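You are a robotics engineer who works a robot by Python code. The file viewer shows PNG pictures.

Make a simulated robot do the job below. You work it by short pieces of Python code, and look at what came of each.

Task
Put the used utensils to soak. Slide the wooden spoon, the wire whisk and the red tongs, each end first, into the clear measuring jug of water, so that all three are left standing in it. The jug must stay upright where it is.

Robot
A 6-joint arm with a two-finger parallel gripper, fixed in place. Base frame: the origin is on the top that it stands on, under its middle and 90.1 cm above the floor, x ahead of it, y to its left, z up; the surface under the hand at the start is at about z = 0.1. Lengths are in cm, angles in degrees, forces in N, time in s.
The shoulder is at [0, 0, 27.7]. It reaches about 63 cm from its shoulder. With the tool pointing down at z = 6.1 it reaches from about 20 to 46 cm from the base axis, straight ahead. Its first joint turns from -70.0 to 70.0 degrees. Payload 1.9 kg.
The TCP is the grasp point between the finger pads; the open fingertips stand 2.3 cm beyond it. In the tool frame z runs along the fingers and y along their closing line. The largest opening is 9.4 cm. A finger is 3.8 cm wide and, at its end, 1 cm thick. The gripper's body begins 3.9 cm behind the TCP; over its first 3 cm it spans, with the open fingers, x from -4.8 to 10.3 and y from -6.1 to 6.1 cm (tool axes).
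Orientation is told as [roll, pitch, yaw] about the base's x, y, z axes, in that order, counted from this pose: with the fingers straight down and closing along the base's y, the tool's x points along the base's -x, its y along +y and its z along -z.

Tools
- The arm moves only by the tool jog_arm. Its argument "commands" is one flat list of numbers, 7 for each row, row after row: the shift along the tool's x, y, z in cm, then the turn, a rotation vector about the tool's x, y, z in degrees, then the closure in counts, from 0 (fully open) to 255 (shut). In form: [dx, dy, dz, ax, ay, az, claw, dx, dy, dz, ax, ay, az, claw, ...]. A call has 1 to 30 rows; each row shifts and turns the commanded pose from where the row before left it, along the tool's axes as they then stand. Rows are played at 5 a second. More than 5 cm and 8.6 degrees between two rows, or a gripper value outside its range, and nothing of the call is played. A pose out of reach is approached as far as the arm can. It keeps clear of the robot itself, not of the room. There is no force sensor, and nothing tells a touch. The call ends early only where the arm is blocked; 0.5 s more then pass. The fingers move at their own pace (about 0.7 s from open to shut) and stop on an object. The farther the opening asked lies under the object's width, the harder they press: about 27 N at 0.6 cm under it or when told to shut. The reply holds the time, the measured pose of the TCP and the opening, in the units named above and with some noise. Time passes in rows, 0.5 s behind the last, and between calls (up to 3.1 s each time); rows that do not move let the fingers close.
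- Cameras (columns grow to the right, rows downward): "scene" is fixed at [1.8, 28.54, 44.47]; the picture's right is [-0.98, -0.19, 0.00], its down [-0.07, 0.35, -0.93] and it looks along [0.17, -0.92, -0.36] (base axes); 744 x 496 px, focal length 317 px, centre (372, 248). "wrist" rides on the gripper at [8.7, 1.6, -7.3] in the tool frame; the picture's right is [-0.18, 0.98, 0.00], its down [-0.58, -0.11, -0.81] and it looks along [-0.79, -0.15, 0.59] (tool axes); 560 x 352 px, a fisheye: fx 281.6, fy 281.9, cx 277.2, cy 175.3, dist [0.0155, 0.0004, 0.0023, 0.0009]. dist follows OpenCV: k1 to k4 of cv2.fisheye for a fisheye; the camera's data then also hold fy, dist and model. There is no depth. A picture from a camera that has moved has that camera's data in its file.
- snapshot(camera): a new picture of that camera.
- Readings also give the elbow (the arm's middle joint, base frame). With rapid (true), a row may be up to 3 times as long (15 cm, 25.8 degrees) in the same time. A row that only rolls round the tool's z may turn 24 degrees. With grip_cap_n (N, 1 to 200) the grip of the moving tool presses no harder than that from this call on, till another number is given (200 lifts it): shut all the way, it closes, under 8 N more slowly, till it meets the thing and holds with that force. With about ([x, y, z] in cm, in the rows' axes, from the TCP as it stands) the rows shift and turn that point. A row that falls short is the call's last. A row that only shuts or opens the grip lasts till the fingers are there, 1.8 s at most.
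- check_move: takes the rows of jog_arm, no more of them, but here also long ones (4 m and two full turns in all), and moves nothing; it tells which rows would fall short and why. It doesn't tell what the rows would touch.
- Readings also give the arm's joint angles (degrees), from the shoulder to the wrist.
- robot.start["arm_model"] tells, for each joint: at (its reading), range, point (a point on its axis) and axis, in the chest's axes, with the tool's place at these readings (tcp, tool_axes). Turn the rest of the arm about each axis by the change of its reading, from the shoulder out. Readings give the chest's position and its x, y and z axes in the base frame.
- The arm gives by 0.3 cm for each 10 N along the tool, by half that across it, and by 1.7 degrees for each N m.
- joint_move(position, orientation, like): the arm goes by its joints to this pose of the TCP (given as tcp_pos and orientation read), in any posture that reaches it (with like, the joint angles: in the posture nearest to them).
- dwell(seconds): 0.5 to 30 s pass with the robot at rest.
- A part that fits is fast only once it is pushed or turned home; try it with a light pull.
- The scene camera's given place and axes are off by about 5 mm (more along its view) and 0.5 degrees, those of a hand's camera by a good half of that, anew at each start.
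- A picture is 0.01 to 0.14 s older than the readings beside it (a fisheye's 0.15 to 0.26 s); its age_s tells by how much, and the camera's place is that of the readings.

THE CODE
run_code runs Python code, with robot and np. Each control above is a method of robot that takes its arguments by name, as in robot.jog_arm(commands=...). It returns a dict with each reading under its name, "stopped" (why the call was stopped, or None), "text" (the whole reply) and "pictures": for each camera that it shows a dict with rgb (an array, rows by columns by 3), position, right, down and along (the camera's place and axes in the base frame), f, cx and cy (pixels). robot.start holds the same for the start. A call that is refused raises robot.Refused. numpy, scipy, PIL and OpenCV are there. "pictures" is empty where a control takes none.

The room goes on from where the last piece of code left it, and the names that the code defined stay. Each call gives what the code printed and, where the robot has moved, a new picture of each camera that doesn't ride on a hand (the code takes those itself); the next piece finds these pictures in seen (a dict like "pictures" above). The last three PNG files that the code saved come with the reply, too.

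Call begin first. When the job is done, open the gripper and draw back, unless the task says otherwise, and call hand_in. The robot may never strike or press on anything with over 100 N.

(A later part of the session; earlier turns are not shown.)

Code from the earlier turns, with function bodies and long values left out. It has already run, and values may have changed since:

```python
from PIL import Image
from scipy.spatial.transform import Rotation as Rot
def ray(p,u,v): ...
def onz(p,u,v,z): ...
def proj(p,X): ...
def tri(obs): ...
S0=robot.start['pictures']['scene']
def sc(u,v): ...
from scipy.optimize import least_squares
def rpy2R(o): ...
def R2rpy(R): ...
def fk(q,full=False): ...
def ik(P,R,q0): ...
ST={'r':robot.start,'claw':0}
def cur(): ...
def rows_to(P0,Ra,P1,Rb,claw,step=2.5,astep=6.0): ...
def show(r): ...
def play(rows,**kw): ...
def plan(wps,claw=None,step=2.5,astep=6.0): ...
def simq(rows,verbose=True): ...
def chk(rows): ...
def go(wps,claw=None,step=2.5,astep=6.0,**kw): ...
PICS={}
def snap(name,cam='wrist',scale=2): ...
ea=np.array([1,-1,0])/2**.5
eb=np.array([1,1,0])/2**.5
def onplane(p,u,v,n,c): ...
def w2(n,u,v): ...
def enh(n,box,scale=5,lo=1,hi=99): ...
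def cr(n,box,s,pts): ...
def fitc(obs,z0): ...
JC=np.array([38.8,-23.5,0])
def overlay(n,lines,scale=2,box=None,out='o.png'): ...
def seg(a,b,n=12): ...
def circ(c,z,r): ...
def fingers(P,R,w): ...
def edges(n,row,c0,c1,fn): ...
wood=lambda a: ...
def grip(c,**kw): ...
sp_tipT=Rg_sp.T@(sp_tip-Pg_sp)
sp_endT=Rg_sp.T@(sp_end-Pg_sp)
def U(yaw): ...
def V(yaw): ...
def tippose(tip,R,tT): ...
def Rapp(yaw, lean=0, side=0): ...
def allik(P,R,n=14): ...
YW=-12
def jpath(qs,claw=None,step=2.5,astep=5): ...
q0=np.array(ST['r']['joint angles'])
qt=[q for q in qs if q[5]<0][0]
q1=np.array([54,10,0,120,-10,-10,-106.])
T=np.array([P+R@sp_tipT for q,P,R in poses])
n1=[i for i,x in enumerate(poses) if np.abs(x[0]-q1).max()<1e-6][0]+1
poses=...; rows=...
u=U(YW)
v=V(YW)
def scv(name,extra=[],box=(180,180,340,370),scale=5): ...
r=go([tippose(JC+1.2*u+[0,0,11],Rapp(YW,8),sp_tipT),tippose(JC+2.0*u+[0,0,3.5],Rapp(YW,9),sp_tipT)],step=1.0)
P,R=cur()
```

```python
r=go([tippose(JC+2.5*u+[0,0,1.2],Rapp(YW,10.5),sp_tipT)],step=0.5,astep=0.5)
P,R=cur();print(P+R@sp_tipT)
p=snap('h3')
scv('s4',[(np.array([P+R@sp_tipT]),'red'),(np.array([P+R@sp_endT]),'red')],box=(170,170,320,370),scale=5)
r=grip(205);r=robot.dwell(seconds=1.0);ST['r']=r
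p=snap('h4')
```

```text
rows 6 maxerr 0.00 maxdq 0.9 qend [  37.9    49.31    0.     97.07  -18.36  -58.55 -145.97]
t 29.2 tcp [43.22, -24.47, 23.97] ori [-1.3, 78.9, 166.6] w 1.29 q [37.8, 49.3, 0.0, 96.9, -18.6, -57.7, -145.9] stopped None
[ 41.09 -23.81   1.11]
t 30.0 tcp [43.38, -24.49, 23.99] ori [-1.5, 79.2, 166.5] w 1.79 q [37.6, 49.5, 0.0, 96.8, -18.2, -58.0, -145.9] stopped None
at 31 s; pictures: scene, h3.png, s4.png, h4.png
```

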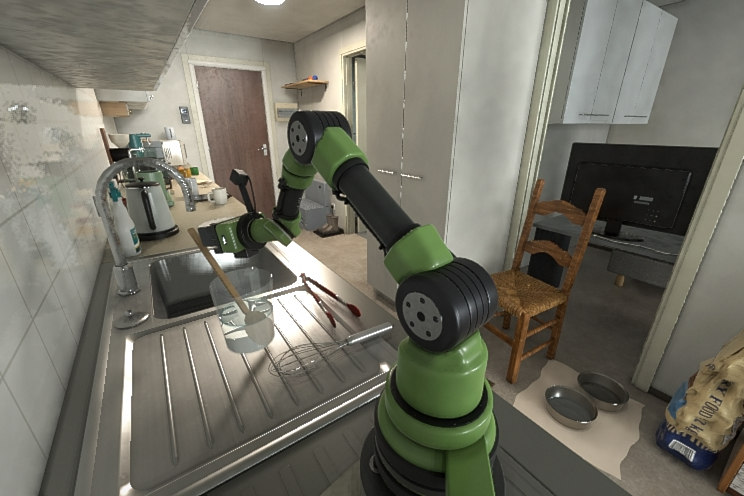

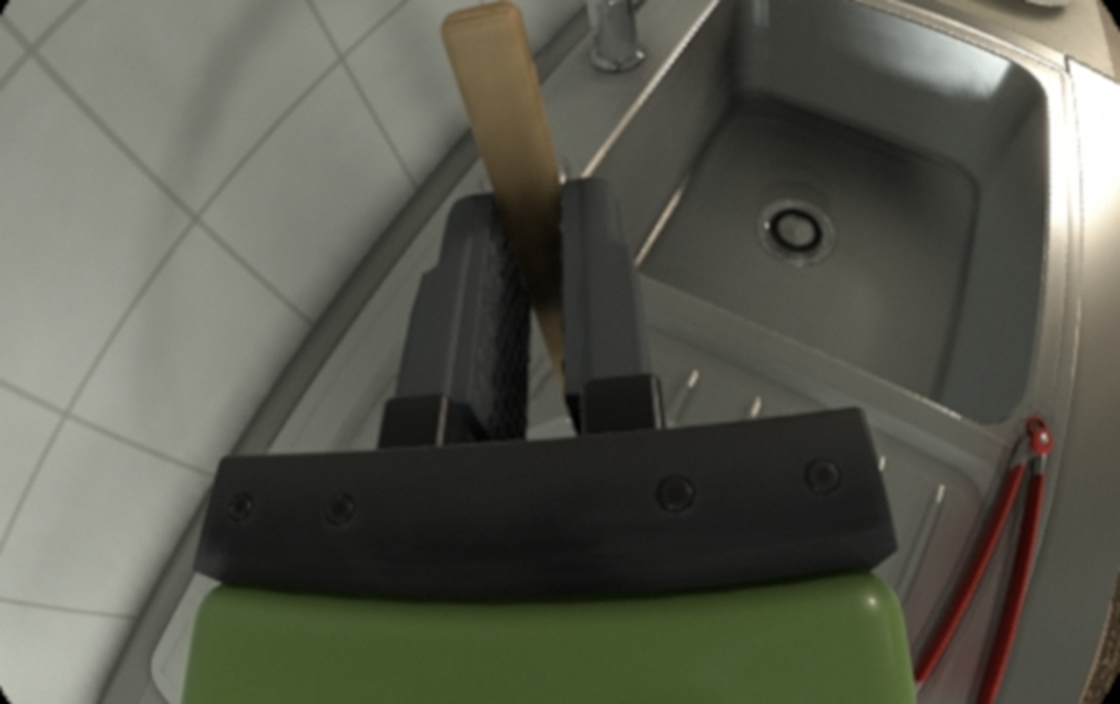

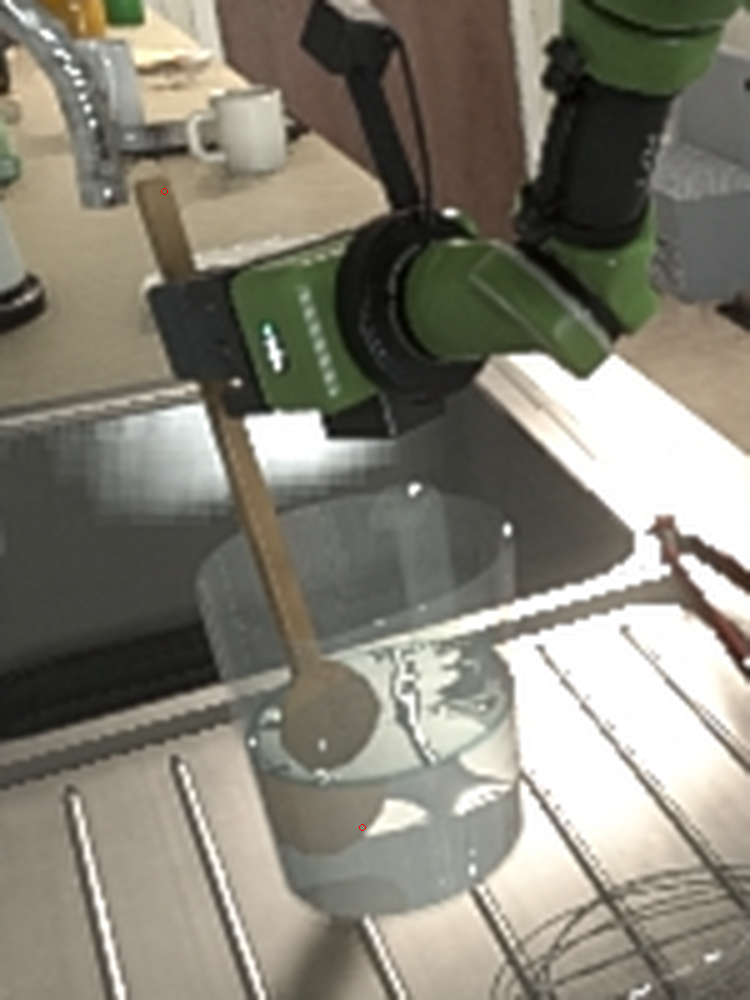

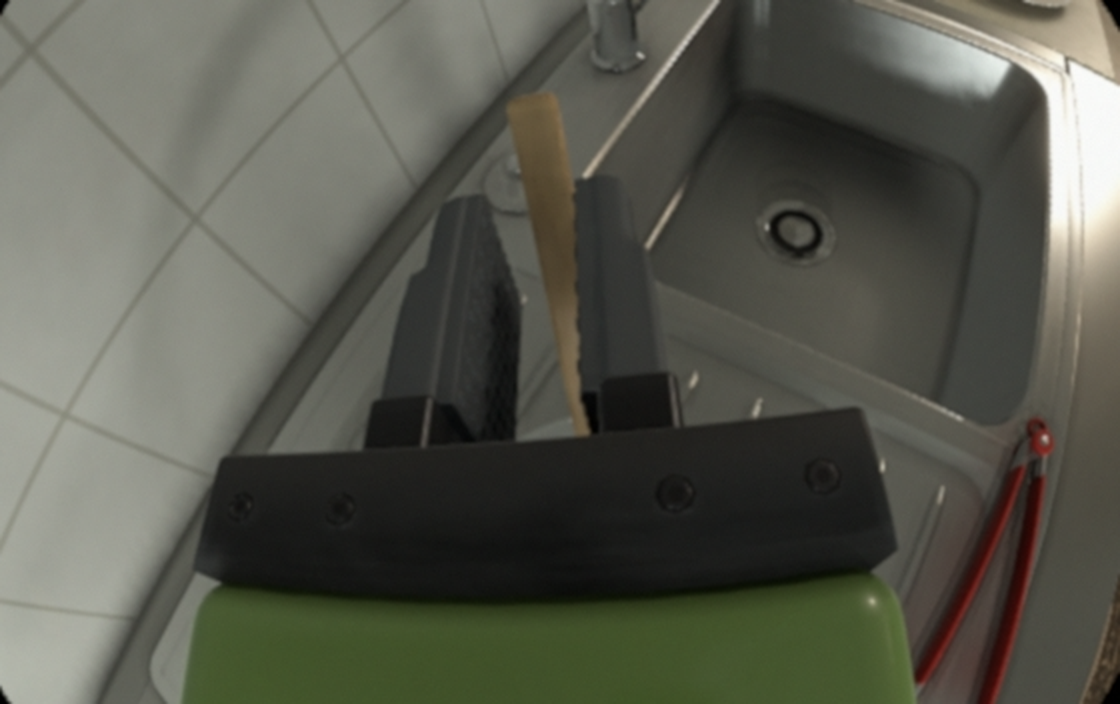

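```python
P,R=cur()
r=go([(P-5*u+[0,0,2],R)],step=1.5)
r=go([(JC-7*u+[0,0,32],Rapp(YW,20))],claw=0)
p=snap('j1')
scv('s5',[(circ(JC,14.9,6),'yellow')],box=(170,200,320,370),scale=5)
```

```text
rows 4 maxerr 0.00 maxdq 4.0 qend [  41.67   39.97    0.    112.07  -18.22  -65.07 -145.78]
t 32.3 tcp [38.47, -23.52, 25.92] ori [-1.4, 79.2, 166.4] w 1.79 q [41.8, 40.1, 0.0, 112.0, -18.3, -65.2, -145.7] stopped None
rows 4 maxerr 0.00 maxdq 8.9 qend [  48.5    17.5     0.    122.01  -45.16  -48.13 -131.65]
t 33.7 tcp [31.67, -22.08, 32.17] ori [0.7, 70.3, 168.3] w 9.4 q [48.6, 17.3, 0.0, 122.5, -44.3, -48.5, -132.4] stopped None
at 34 s; pictures: scene, j1.png, s5.png
```

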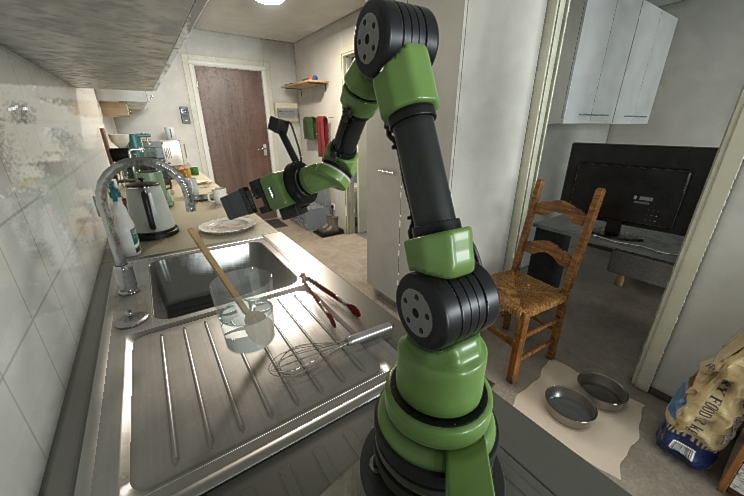

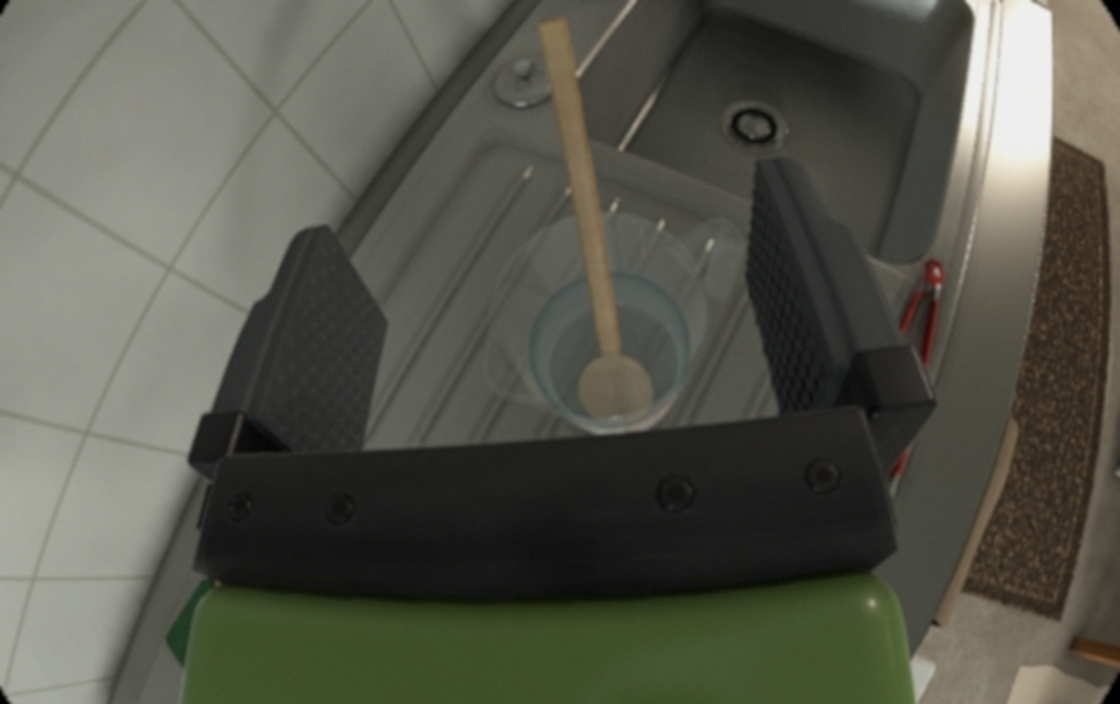

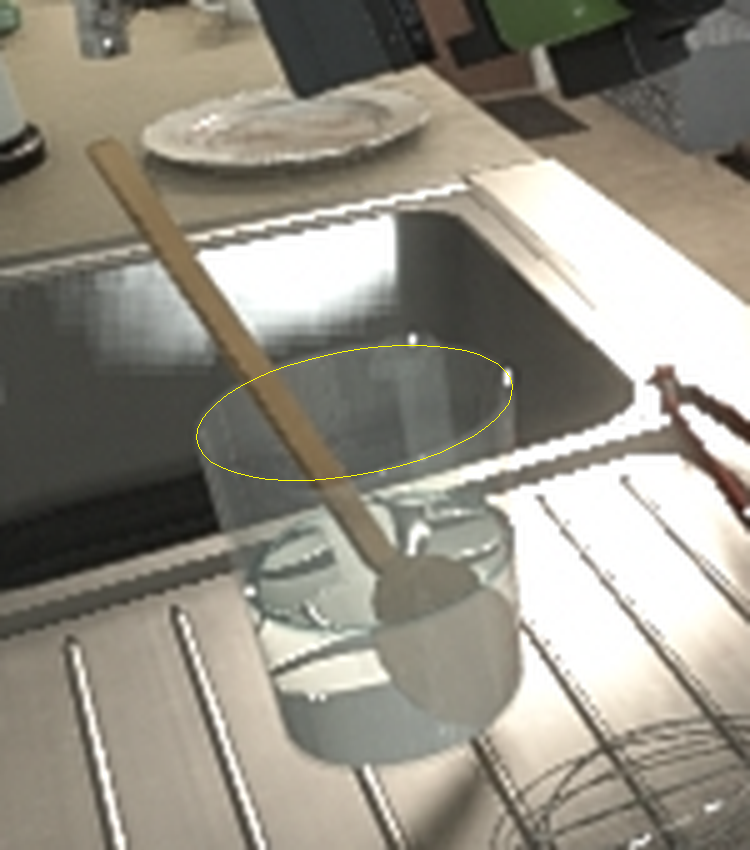

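```python
X,e=tri([w2('j1',553,22),w2('h4',533,97),(PICS['s5'],170+103/5+2.5,200+145/5+2.5)]);print('end',X,e,(X-JC)@u,(X-JC)@v)
X,e=tri([w2('j1',553,22),w2('h4',533,97)]);print('end',X,e,(X-JC)@u,(X-JC)@v)
enh('j1',(230,90,390,230),7,5,97).save('a.png')
overlay('j1',[(circ(JC,14.9,6),'yellow'),(circ(JC,0.7,5.0),'red'),(circ(JC,6.8,5.4),'cyan')],7,(230,90,390,230),'b.png')
```

```text
end [ 49.66 -25.57  24.35] [0.04, 0.19, 0.21] 11.054407458042387 0.23331620440706607
end [ 47.94 -25.38  25.87] [0.03, 0.03] 9.330266445568531 0.0593476686011842
at 34 s; pictures: a.png, b.png
```

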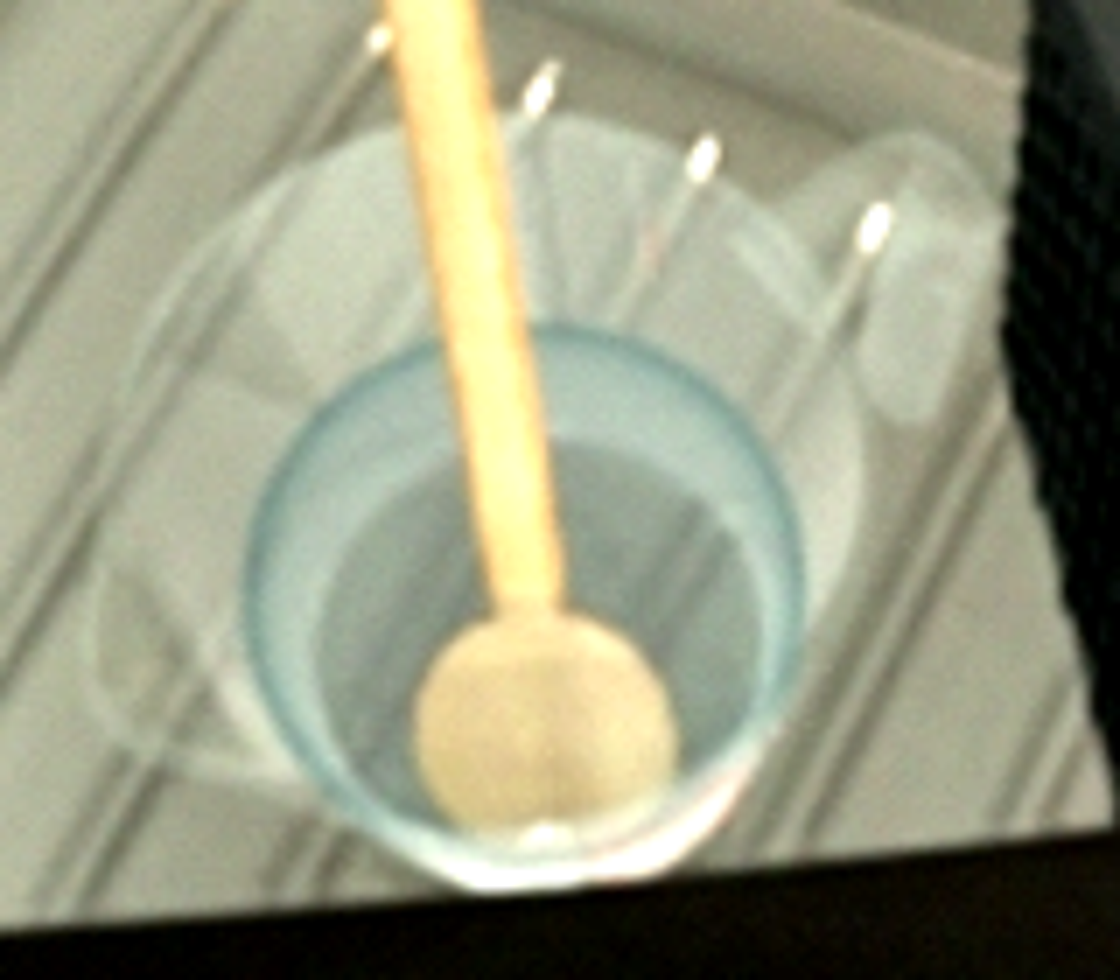

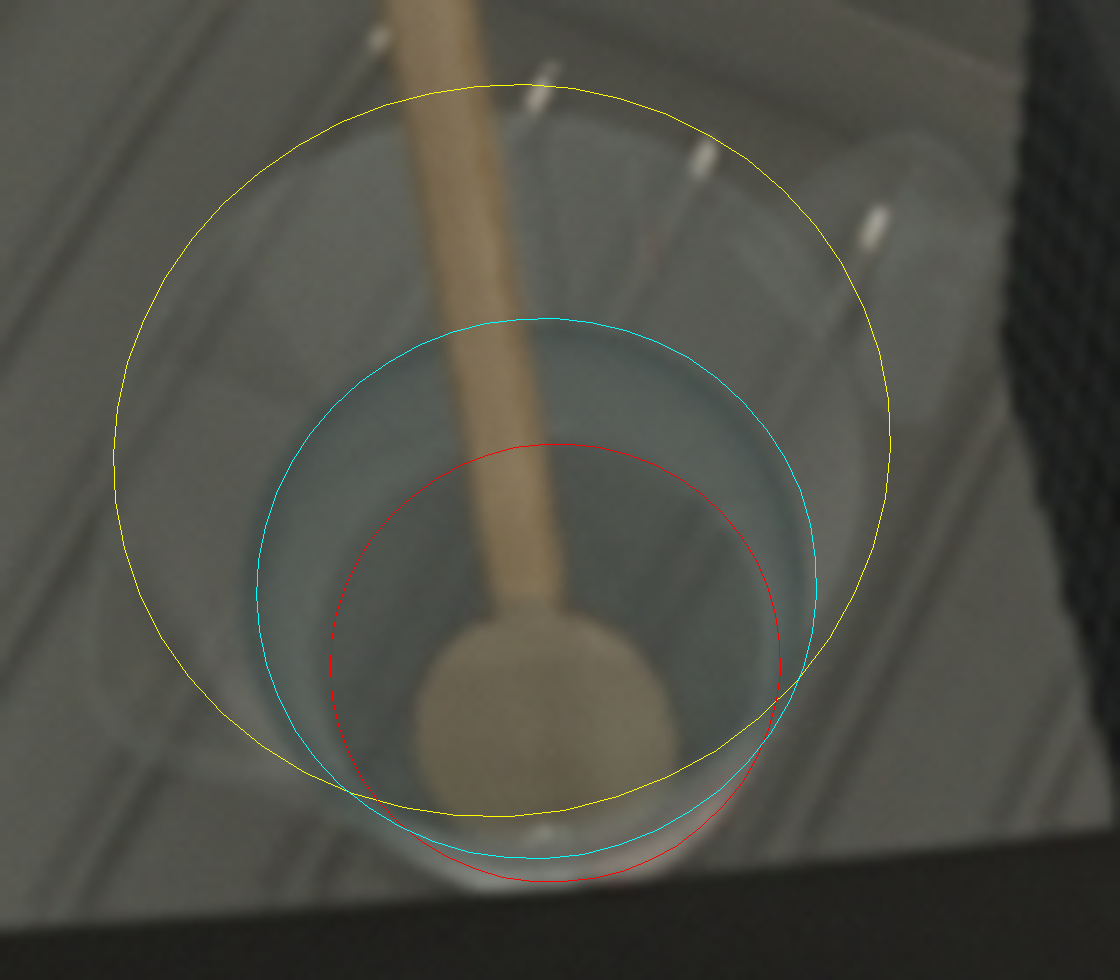

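```python
JC=np.array([38.7,-23.25,0])
X=onz(*w2('j1',725,235),14.5);print('jug handle',X,X-JC,np.degrees(np.arctan2(*(X-JC)[1::-1])))
X=onz(*w2('j1',490,385),14.5);print('spout',X,X-JC,np.degrees(np.arctan2(*(X-JC)[1::-1])))
wk_end=np.array([8.9,-31.7,2.7]);wk_neck=np.array([16.85,-23.95,3.0])
d=wk_neck-wk_end;d[2]=0;d/=np.linalg.norm(d);yw=np.degrees(np.arctan2(d[1],d[0]));G=wk_neck-5.8*d;print(G,yw)
Rg=rpy2R((0,0,yw))
print(allik(np.array([G[0],G[1],4.2]),Rg))
qs=allik(np.array([G[0],G[1],12]),Rg);print(qs)
qg=min(qs,key=lambda q:abs(q[4]))
q0=np.array(ST['r']['joint angles'])
rows,poses=jpath([q0,np.array([60,20,0,118,-12,0,-110.]),qg],claw=145,step=3,astep=6)
for q,P,R in poses[::2]: print(q,P,'cam',P+R@np.array([10,1.6,-7.3]))
chk(rows)
```

```text
jug handle [ 40.47 -31.34  14.5 ] [ 1.77 -8.09 14.5 ] -77.62503543547815
spout [ 36.39 -16.48  14.5 ] [-2.31  6.77 14.5 ] 108.81741755555946
[ 12.7 -28.    3. ] 44.2701569359759
[array([  65.61,   56.91,    0.  ,  107.3 ,   -4.61,   18.24, -114.45])]
[array([  65.61,   41.67,    0.  ,  109.77,   -8.46,   33.09, -118.31])]
[  49.34   17.48    0.    122.21  -42.2   -45.35 -130.94] [ 31.28 -23.39  31.77] cam [ 27.47 -24.52  43.6 ]
[  50.82   17.83    0.    121.62  -38.    -39.04 -128.03] [ 29.93 -25.86  31.12] cam [ 25.85 -27.69  42.78]
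[  52.3    18.18    0.    121.04  -33.8   -32.74 -125.12] [ 28.32 -27.99  30.35] cam [ 23.75 -30.47  41.7 ]
[  53.79   18.53    0.    120.45  -29.6   -26.43 -122.21] [ 26.52 -29.73  29.48] cam [ 21.27 -32.74  40.4 ]
[  55.27   18.88    0.    119.87  -25.4   -20.13 -119.3 ] [ 24.61 -31.07  28.51] cam [ 18.54 -34.43  38.89]
[  56.75   19.23    0.    119.28  -21.21  -13.82 -116.38] [ 22.69 -31.98  27.5 ] cam [ 15.7  -35.49  37.23]
[  58.23   19.58    0.    118.7   -17.01   -7.52 -113.47] [ 20.83 -32.48  26.46] cam [ 12.88 -35.9   35.46]
[  59.72   19.93    0.    118.11  -12.81   -1.21 -110.56] [ 19.11 -32.6   25.43] cam [ 10.23 -35.66  33.64]
[  60.76   22.93    0.    116.89  -11.52    4.47 -111.12] [ 17.94 -32.46  23.12] cam [  9.08 -35.78  31.27]
[  62.27   28.78    0.    114.67  -10.57   13.4  -113.37] [ 16.19 -31.71  19.16] cam [  7.66 -35.78  27.31]
[  63.78   34.63    0.    112.45   -9.61   22.34 -115.61] [ 14.51 -30.32  15.61] cam [  6.18 -35.22  23.52]
[  65.3    40.48    0.    110.23   -8.65   31.27 -117.86] [ 12.98 -28.43  12.56] cam [  4.71 -34.12  19.98]
every row is in reach
at 34 s; pictures: scene
```

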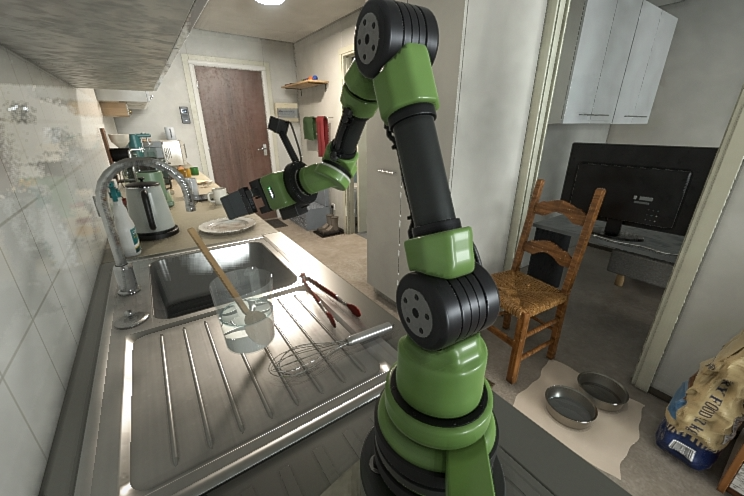

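```python
ST['claw']=145
r=play(rows)
p=snap('k1')
P,R=cur()
overlay('k1',fingers(P,R,r['width'])+[(seg(wk_end,wk_neck),'red')],out='k1.png')
```

```text
t 38.9 tcp [12.99, -27.92, 11.94] ori [0.0, -0.3, 44.5] w 4.03 q [65.2, 41.8, 0.0, 109.7, -8.2, 33.1, -118.4] stopped None
at 39 s; pictures: scene, k1.png
```

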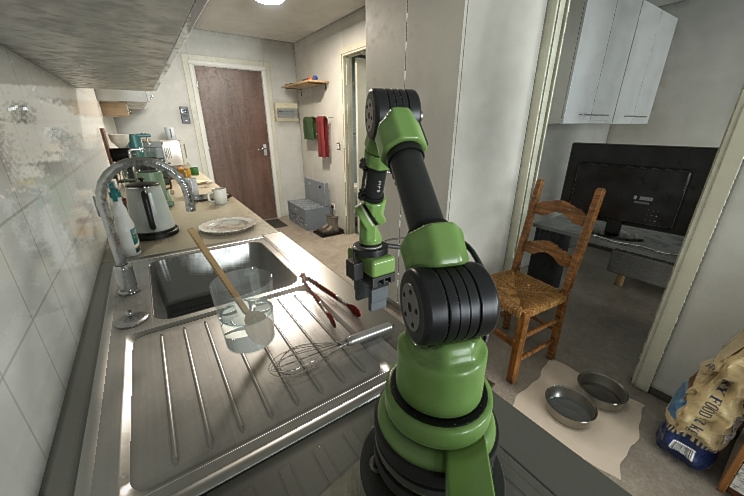

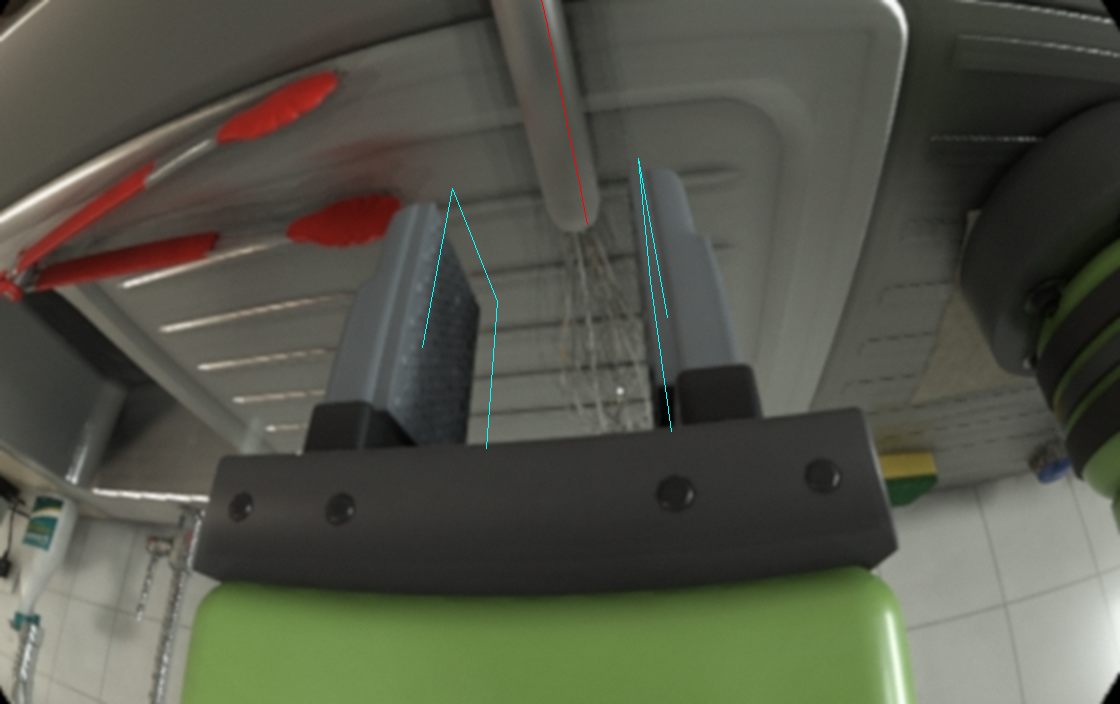

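```python
Gw=G+Rg@np.array([0,-0.12,0])
r=go([((Gw[0],Gw[1],6.8),Rg)],step=1.3)
p=snap('k2')
P,R=cur()
overlay('k2',fingers(P,R,r['width'])+[(seg(wk_end,wk_neck),'red')],out='k2.png')
```

```text
rows 4 maxerr 0.00 maxdq 2.7 qend [  65.53   51.75    0.    108.48   -5.79   22.85 -115.56]
t 40.2 tcp [12.69, -28.04, 6.91] ori [0.4, 0.4, 44.7] w 4.03 q [65.5, 51.7, 0.0, 108.6, -7.0, 23.2, -114.9] stopped None
at 40 s; pictures: scene, k2.png
```

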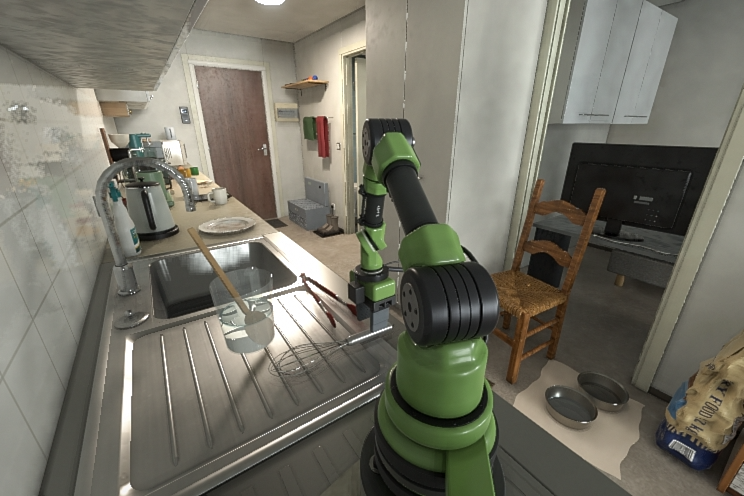

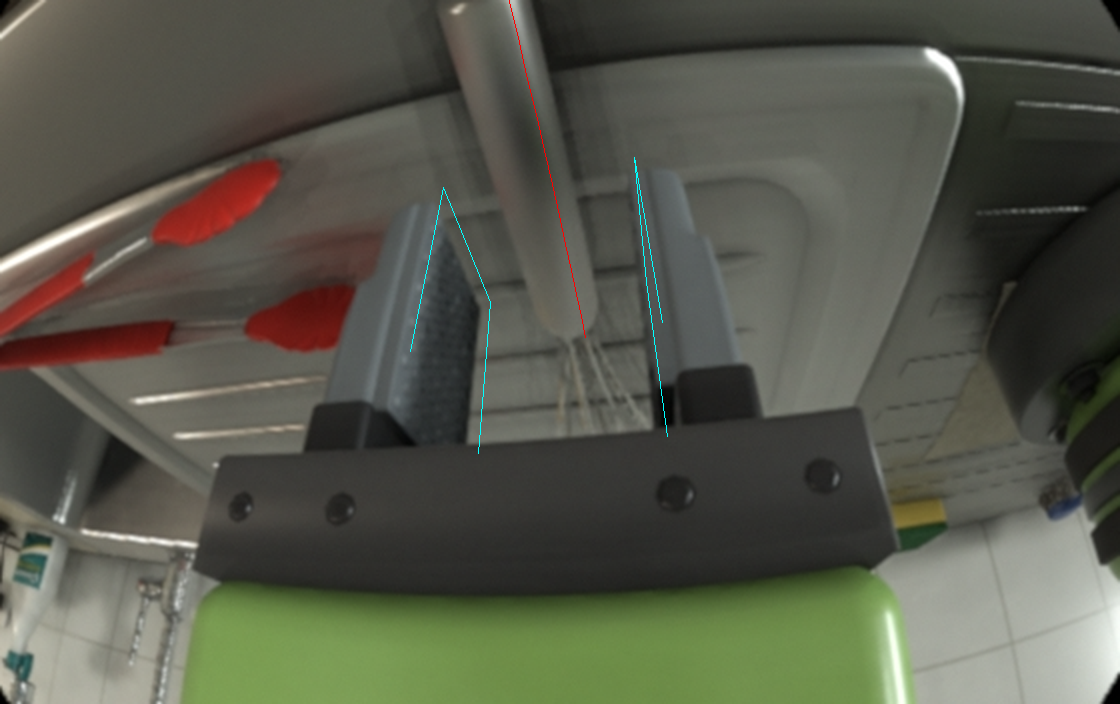

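```python
def plane(n,a,b):
    o,d1=ray(*w2(n,*a));_,d2=ray(*w2(n,*b));nn=np.cross(d1,d2);nn/=np.linalg.norm(nn);return nn,nn@o
def linefrom(pls,n3,c3):
    A=np.array([p[0] for p in pls]+[n3*10]);b=np.array([p[1] for p in pls]+[c3*10]);return np.linalg.lstsq(A,b,rcond=None)[0]
pls=[plane('g3',(166,0),(279,200)),plane('g2',(232,0),(325,200)),plane('k2',(498,60),(550,250)),plane('k1',(527,0),(570,190)),plane('v1',(400,114),(525,146))]
for bb in(-15,-10.8,-6):
    X=linefrom(pls,eb,bb);print(bb,X,R.T@(X-P))
# counter edge line
pls=[plane('k2',(200,165),(800,47)),plane('v3',(268,20),(272,100)),plane('v1',(462,20),(418,190))]
X=linefrom(pls,ea,29);print(X,X@eb)
```

```text
-15 [  9.95 -31.16   2.31] [ 4.11 -0.32  4.62]
-10.8 [ 12.93 -28.2    2.51] [-0.09 -0.31  4.39]
-6 [ 16.33 -24.82   2.74] [-4.88 -0.3   4.13]
[ 11.27 -29.74   0.36] -13.062676648333214
at 40 s; pictures: none, as the robot has not moved
```

```python
r=go([((12.78,-28.1,3.85),Rg)],step=0.8)
r=grip(255)
Pg_wk,Rg_wk=cur()
p=snap('k3')
r=go([((Pg_wk[0],Pg_wk[1],11),Rg_wk)],step=1.2)
p=snap('k4')
scv('s6',[],box=(240,260,420,400),scale=6)
```

```text
rows 4 maxerr 0.00 maxdq 1.6 qend [  65.54   57.74    0.    106.61   -4.57   18.09 -114.35]
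t 41.5 tcp [12.88, -28.12, 3.86] ori [0.2, -0.3, 44.4] w 4.03 q [65.7, 57.8, 0.0, 106.5, -4.2, 18.4, -115.0] stopped None
t 42.0 tcp [12.88, -28.12, 3.86] ori [0.2, -0.2, 43.8] w 1.95 q [65.7, 57.9, 0.0, 106.5, -4.2, 18.4, -114.5] stopped None
rows 6 maxerr 0.00 maxdq 2.5 qend [  65.46   43.84    0.    108.95   -7.86   31.82 -117.6 ]
t 43.7 tcp [12.87, -28.15, 10.87] ori [0.2, -0.2, 43.8] w 0.02 q [65.5, 44.0, 0.0, 109.2, -7.7, 31.3, -117.5] stopped None
at 44 s; pictures: scene, k3.png, k4.png, s6.png
```

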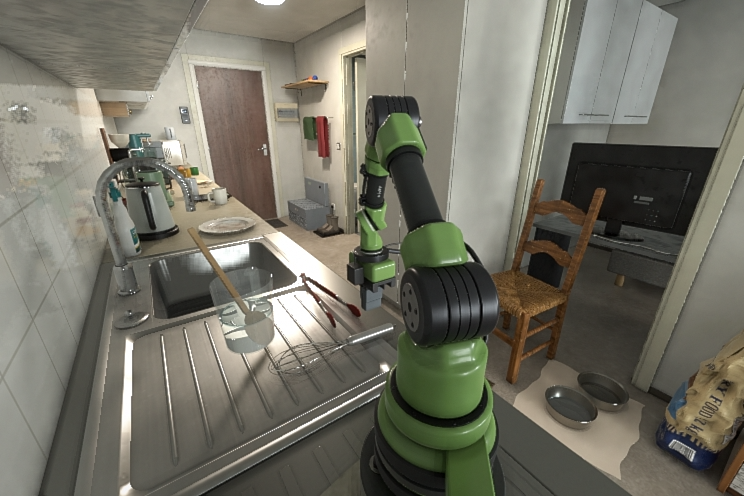

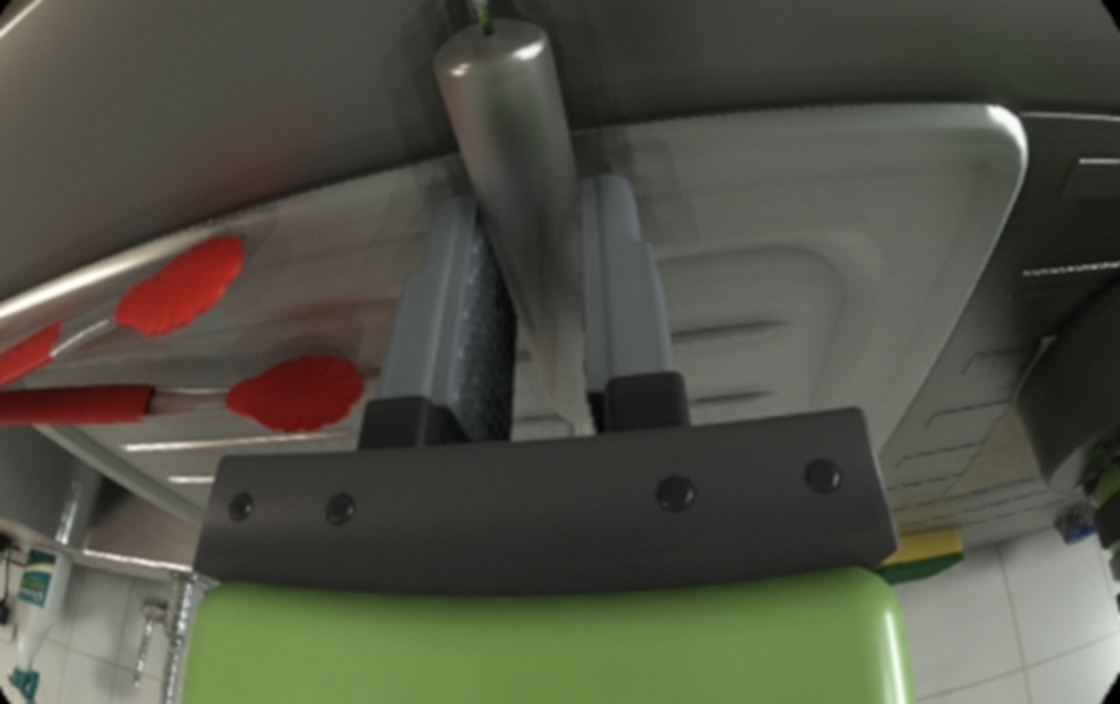

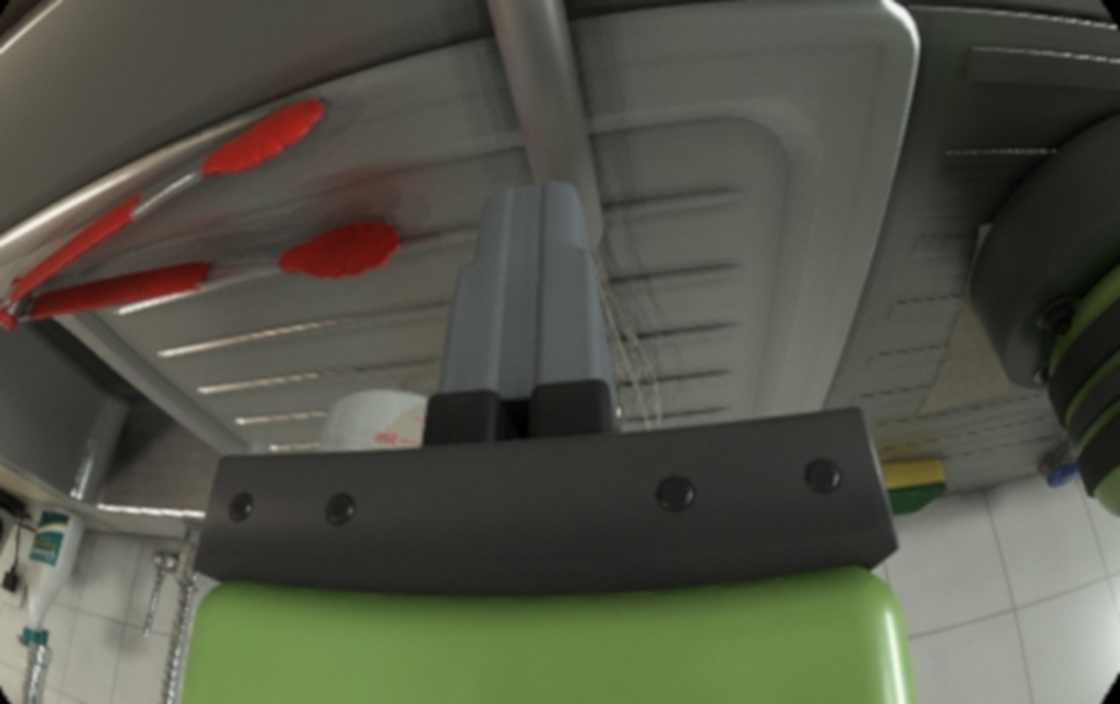

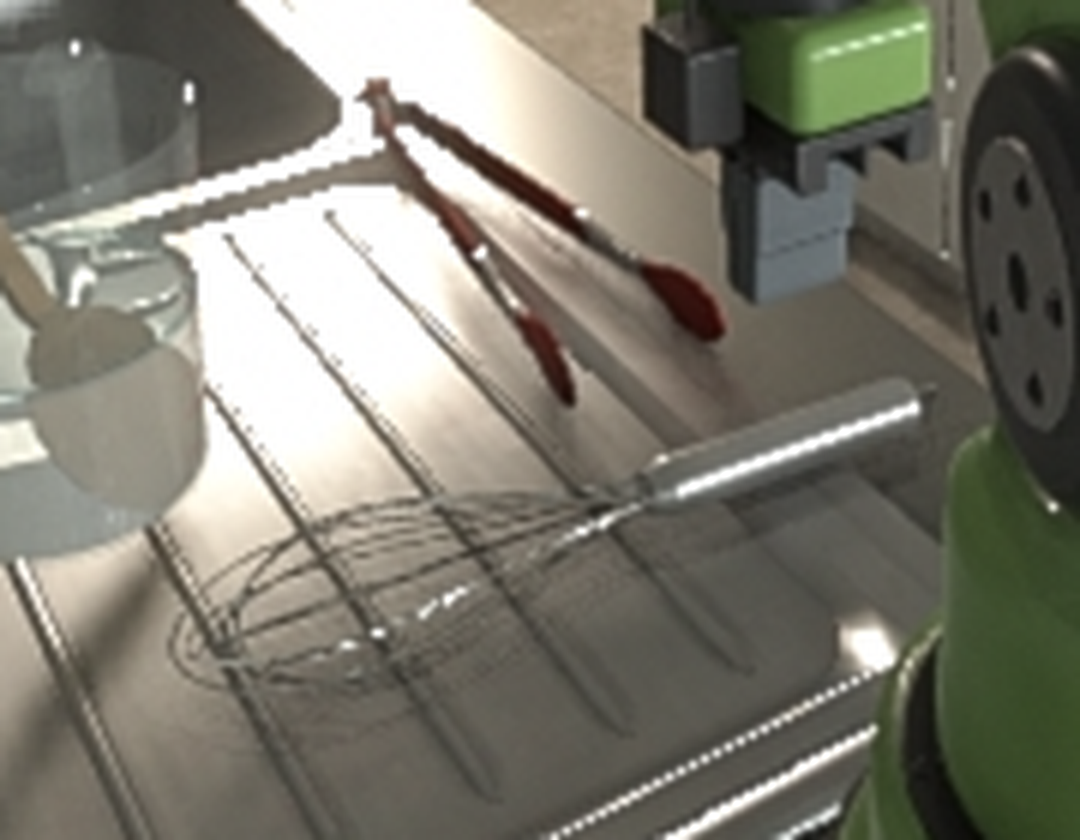

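```python
OBS={
'ring':dict(w0=(309,209),v2=(537,379),h1=(908,450),h2=(1011,441),h3=(1039,438),j1=(934,272)),
'drain':dict(w0=(432,273),v2=(744,366),v3=(555,415),h1=(765,329),h2=(787,249),h3=(795,231),j1=(753,125)),
'plug':dict(w0=(605,357),v2=(992,348),j1=(524,68)),
'tipA':dict(v1=(498,233),v2=(503,28),v3=(363,60),v4=(377,98),g1=(233,128),g2=(156,238),g3=(130,277),g4=(203,165),k3=(363,385),k4=(400,240)),
'tipB':dict(v1=(412,212),v2=(388,55),v3=(262,58),v4=(251,74),k1=(337,78),k2=(279,167),k3=(242,245),k4=(323,107),g4=(97,10)),
'baseA':dict(v1=(476,299),v2=(514,118),v3=(354,146),v4=(351,181),g1=(126,169),g2=(46,279),g3=(22,322),g4=(94,208),k1=(287,233),k2=(245,328),k3=(227,400),k4=(279,263)),
'baseB':dict(v1=(404,281),v2=(420,139),v3=(271,142),v4=(251,165),k1=(217,138),k2=(153,238),k3=(117,318),k4=(203,172)),
'redA':dict(v1=(455,350),v2=(523,190),v3=(348,211),g1=(74,184),k1=(218,243),k2=(172,336),k3=(152,400),k4=(208,273)),
'redB':dict(v1=(399,336),v2=(451,205),v3=(284,204),v4=(258,226),k1=(150,176),k2=(88,268),k3=(56,340),k4=(135,209)),
'rib1':dict(w0=(374,177),v2=(588,302),v3=(392,323),g1=(17,248),k1=(123,285),k4=(120,312),h2=(919,488),h3=(940,487)),
'rib2':dict(w0=(412,194),v2=(646,296),v3=(447,332),v4=(408,320),g1=(64,295),g2=(17,375),g3=(5,398),g4=(43,322),k1=(162,330),k2=(133,402),k3=(125,447),k4=(160,354)),
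'rib3':dict(w0=(449,212),v2=(704,290),v3=(501,337),v4=(461,330),g1=(106,336),g2=(67,415),g3=(57,438),g4=(90,363),k1=(200,368),k2=(175,436),k3=(170,479),k4=(200,390)),
}
SOBS={'ring':sc(612,175),'tipA':sc(775,436),'tipB':sc(897,382),'redA':sc(697,308),'redB':sc(782,285),'baseA':sc(737,368),'baseB':sc(835,322),'rib1':sc(574,278),'rib2':sc(490,297)}
def adj(p,x):
    C=np.stack([p['right'],p['down'],p['along']],1);C2=C@Rot.from_rotvec(np.radians(x[3:6])).as_matrix()
    q=dict(p);q['position']=p['position']+C@x[:3];q['right'],q['down'],q['along']=C2.T;return q
names=list(OBS);views=sorted({k for o in OBS.values() for k in o})
X0=np.array([tri([w2(k,*uv) for k,uv in OBS[n].items()])[0] for n in names])
def res(x):
    cw,cs=x[:6],x[6:12];dv=x[12:12+3*len(views)].reshape(-1,3);X=x[12+3*len(views):].reshape(-1,3);out=[cw[:3]/.3,cw[3:]/.3,cs[:3]/.6,cs[3:]/.5,dv.ravel()/.2]
    cams={k:adj(PICS[k],cw+np.r_[0,0,0,dv[i]]) for i,k in enumerate(views)};cS=adj(S0,cs)
    for n,Xi in zip(names,X):
        for k,uv in OBS[n].items(): out.append((proj(cams[k],Xi)[0]-np.array(w2(k,*uv)[1:]))/1.2)
        if n in SOBS: out.append((proj(cS,Xi)[0]-np.array(SOBS[n]))/1.0)
    return np.concatenate(out)
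s=least_squares(res,np.r_[np.zeros(12+3*len(views)),X0.ravel()],loss='soft_l1')
CW,CS=s.x[:6],s.x[6:12];XB=dict(zip(names,s.x[12+3*len(views):].reshape(-1,3)))
print(CW,CS,np.sqrt(np.mean(s.fun**2)),np.sqrt(np.diag(np.linalg.inv(s.jac.T@s.jac)))[:12])
for n,x0 in zip(names,X0): print(n,x0,XB[n])
```

```text
[ 0.16  0.09 -0.23  0.05 -0.16 -0.34] [ 0.12 -0.09  0.06 -0.15  0.01 -0.4 ] 0.7917905294322372 [0.13 0.18 0.18 0.19 0.15 0.25 0.45 0.48 0.55 0.35 0.31 0.55]
ring [ 37.45 -50.54   3.14] [ 37.48 -50.61   3.22]
drain [ 69.69 -51.66 -18.04] [ 69.84 -51.8  -18.21]
plug [ 71.49 -24.5    1.17] [ 73.08 -24.25  -0.09]
tipA [ 21.26 -29.98   1.45] [ 21.22 -30.04   1.59]
tipB [ 16.57 -34.66   1.89] [ 16.56 -34.75   2.  ]
baseA [ 24.87 -34.2    1.95] [ 24.85 -34.28   2.18]
baseB [ 20.75 -38.1    2.57] [ 20.75 -38.18   2.79]
redA [ 27.81 -37.65   1.66] [ 27.69 -37.57   1.95]
redB [ 24.48 -41.17   2.32] [ 24.48 -41.24   2.5 ]
rib1 [ 37.74 -44.02  -0.38] [ 37.58 -44.02  -0.03]
rib2 [ 41.19 -40.94  -0.48] [ 40.9  -40.86  -0.05]
rib3 [ 44.35 -37.76  -0.47] [ 44.04 -37.68  -0.04]
at 44 s; pictures: none, as the robot has not moved
```

```python
RAW=dict(PICS)
for k in PICS: PICS[k]=adj(RAW[k],CW if RAW[k].get('model')=='fisheye' else CS)
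S0=PICS['s0']
def snap(name,cam='wrist',scale=2):
    p=robot.snapshot(camera=cam)['pictures'][cam];RAW[name]=p;p=adj(p,CW if cam=='wrist' else CS);PICS[name]=p
    im=Image.fromarray(p['rgb']);im.resize((im.width*scale,im.height*scale),Image.LANCZOS).save(name+'.png');return p
def scv(name,extra=[],box=(180,180,340,370),scale=5):
    p=robot.snapshot(camera='scene')['pictures']['scene'];RAW[name]=p;PICS[name]=adj(p,CS)
    overlay(name,extra,scale,box,name+'.png')
pls=[plane('g3',(166,0),(279,200)),plane('g2',(232,0),(325,200)),plane('k2',(498,60),(550,250)),plane('k1',(527,0),(570,190)),plane('v1',(400,114),(525,146))]
for bb in(-15,-10.8,-6):
    X=linefrom(pls,eb,bb);print(bb,X,[round(p[0]@X-p[1],2) for p in pls])
def ang(n,a,b): return np.arccos(ray(*w2(n,*a))[1]@ray(*w2(n,*b))[1])
for n,a,b in [('k3',(440,85),(552,58)),('k3',(462,150),(568,128)),('k2',(455,70),(543,50)),('k1',(497,10),(560,0))]:
    A_=ang(n,a,b);o,d=ray(*w2(n,(a[0]+b[0])/2,(a[1]+b[1])/2))
    print(n,[o+d*D/2/np.sin(A_/2) for D in (2.0,2.1,2.2,2.3)])
pls=[plane('k2',(200,165),(800,47)),plane('v3',(268,20),(272,100)),plane('v1',(462,20),(418,190)),plane('k3',(200,222),(900,103)),plane('k4',(200,140),(800,2))]
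X=linefrom(pls,ea,29);print(X,X@eb,[round(p[0]@X-p[1],2) for p in pls])
overlay('k3',fingers(Pg_wk,Rg_wk,1.95),6,(200,0,360,160),'a.png')
r=grip(145);p=snap('k5')
```

```text
-15 [  9.91 -31.12   2.47] [np.float64(-0.0), np.float64(0.03), np.float64(-0.21), np.float64(-0.1), np.float64(0.3)]
-10.8 [ 12.88 -28.15   2.67] [np.float64(0.07), np.float64(-0.06), np.float64(-0.19), np.float64(-0.12), np.float64(0.3)]
-6 [ 16.27 -24.76   2.9 ] [np.float64(0.15), np.float64(-0.17), np.float64(-0.15), np.float64(-0.13), np.float64(0.3)]
k3 [array([  9.4 , -31.42,   2.31]), array([  9.62, -31.34,   1.85]), array([  9.83, -31.27,   1.39]), array([ 10.04, -31.19,   0.92])]
k3 [array([ 10.35, -30.46,   2.51]), array([ 10.61, -30.33,   2.05]), array([ 10.87, -30.21,   1.6 ]), array([ 11.13, -30.08,   1.15])]
k2 [array([ 10.39, -30.92,   2.49]), array([ 10.64, -30.82,   1.89]), array([ 10.9 , -30.72,   1.29]), array([ 11.15, -30.62,   0.69])]
k1 [array([ 11.  , -30.27,   1.89]), array([ 11.28, -30.14,   1.  ]), array([ 11.56, -30.01,   0.11]), array([ 11.83, -29.87,  -0.78])]
[ 11.28 -29.73   0.77] -13.048380059128036 [np.float64(0.14), np.float64(0.14), np.float64(-0.21), np.float64(0.05), np.float64(-0.27)]
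t 44.5 tcp [12.87, -28.15, 10.88] ori [0.2, -0.2, 43.8] w 4.02 q [65.5, 44.0, 0.0, 109.2, -7.7, 31.3, -117.5] stopped None
at 45 s; pictures: scene, a.png, k5.png
```

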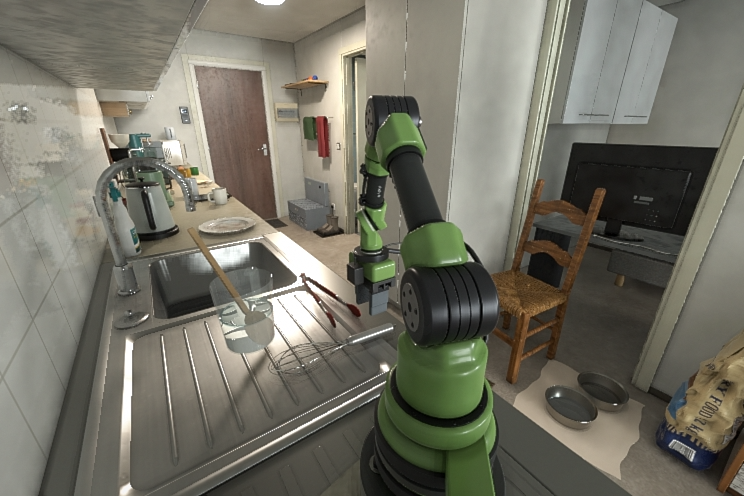

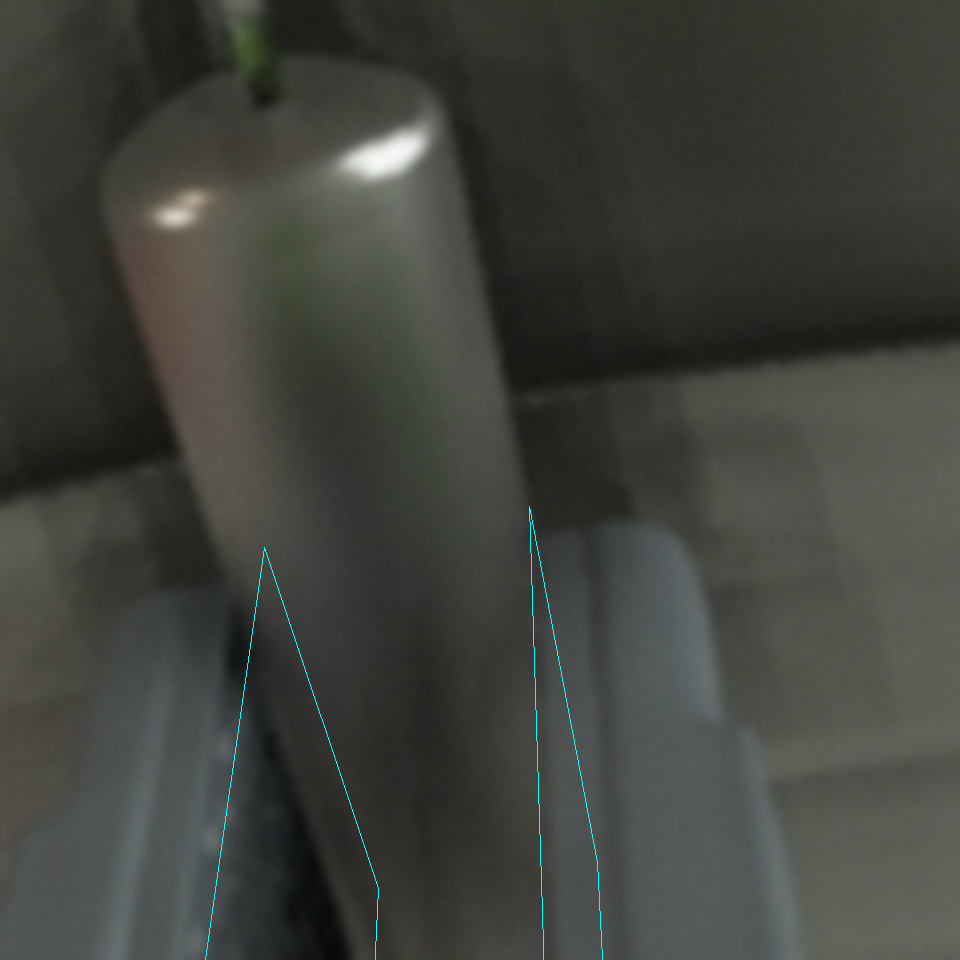

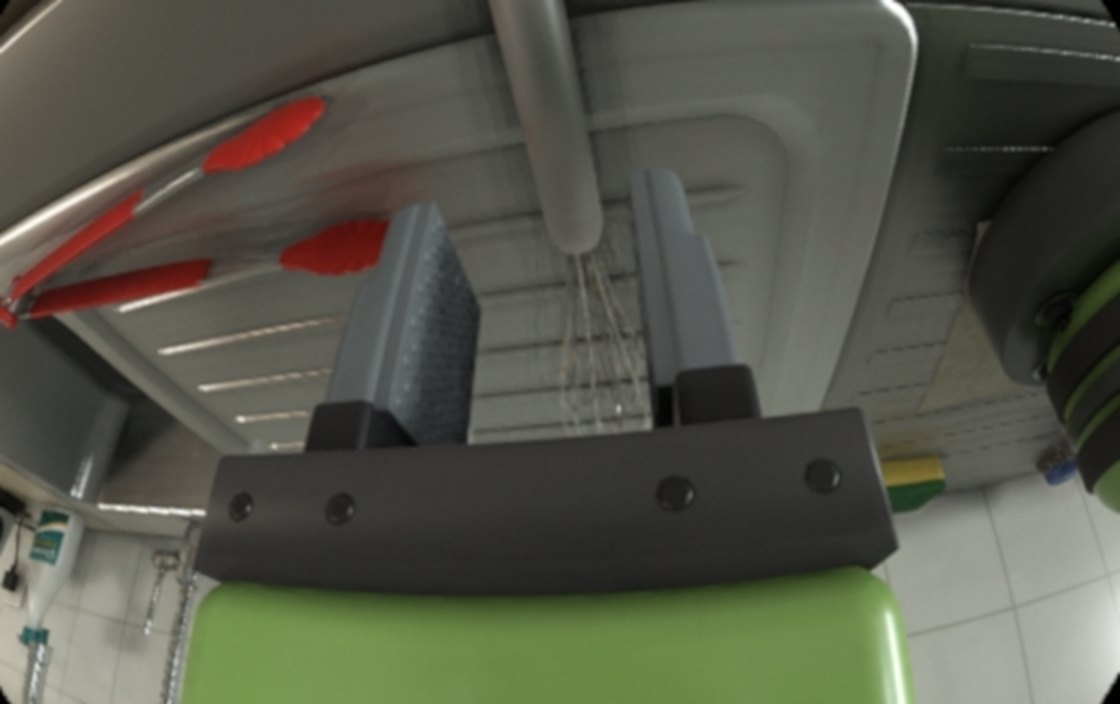

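```python
def settle():
    ST['r']=robot.dwell(seconds=0.5);return cur()
P,R=settle()
for uv in [(532,10),(553,110),(573,225)]:
    X=onz(*w2('k5',*uv),2.0);print(X,R.T@(X-P))
Gw=np.array([12.87,-28.15,0])+1.0*U(44.3)
r=go([((Gw[0],Gw[1],4.0),Rg)],step=1.3)
P,R=settle();print(P)
for i in range(4):
    r=play([[0,0,0.25,0,0,0,145]]);P,R=settle();print(P)
p=snap('k6')
```

```text
[ 10.54 -30.38   2.  ] [ 3.26 -0.02  8.87]
[ 13.13 -27.95   2.  ] [-0.3  -0.07  8.88]
[ 16.95 -24.55   2.  ] [-5.41 -0.25  8.9 ]
rows 6 maxerr 0.00 maxdq 2.5 qend [  63.67   57.23    0.    107.53   -4.45   17.61 -112.35]
t 46.7 tcp [13.42, -27.48, 3.97] ori [-0.3, 0.1, 44.3] w 4.02 q [63.9, 57.1, 0.0, 108.3, -4.3, 16.6, -112.3] stopped None
[ 13.42 -27.47   3.96]
t 47.8 tcp [13.37, -27.5, 3.88] ori [-0.2, 0.1, 44.3] w 4.02 q [64.0, 57.6, 0.0, 107.8, -4.2, 16.6, -112.3] stopped None
[ 13.38 -27.52   3.87]
t 48.9 tcp [13.51, -27.52, 3.48] ori [-0.3, 0.1, 44.3] w 4.02 q [64.0, 58.2, 0.0, 107.6, -4.1, 16.1, -112.2] stopped None
[ 13.51 -27.52   3.46]
t 49.9 tcp [13.42, -27.47, 3.27] ori [-0.2, 0.1, 44.3] w 4.02 q [64.0, 58.6, 0.0, 107.4, -4.1, 15.8, -112.1] stopped None
[ 13.43 -27.47   3.25]
t 51.1 tcp [13.36, -27.48, 3.0] ori [-0.2, 0.1, 44.3] w 4.02 q [64.0, 59.2, 0.0, 107.2, -3.9, 15.4, -112.0] stopped None
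[ 13.36 -27.48   2.98]
at 52 s; pictures: scene, k6.png
```

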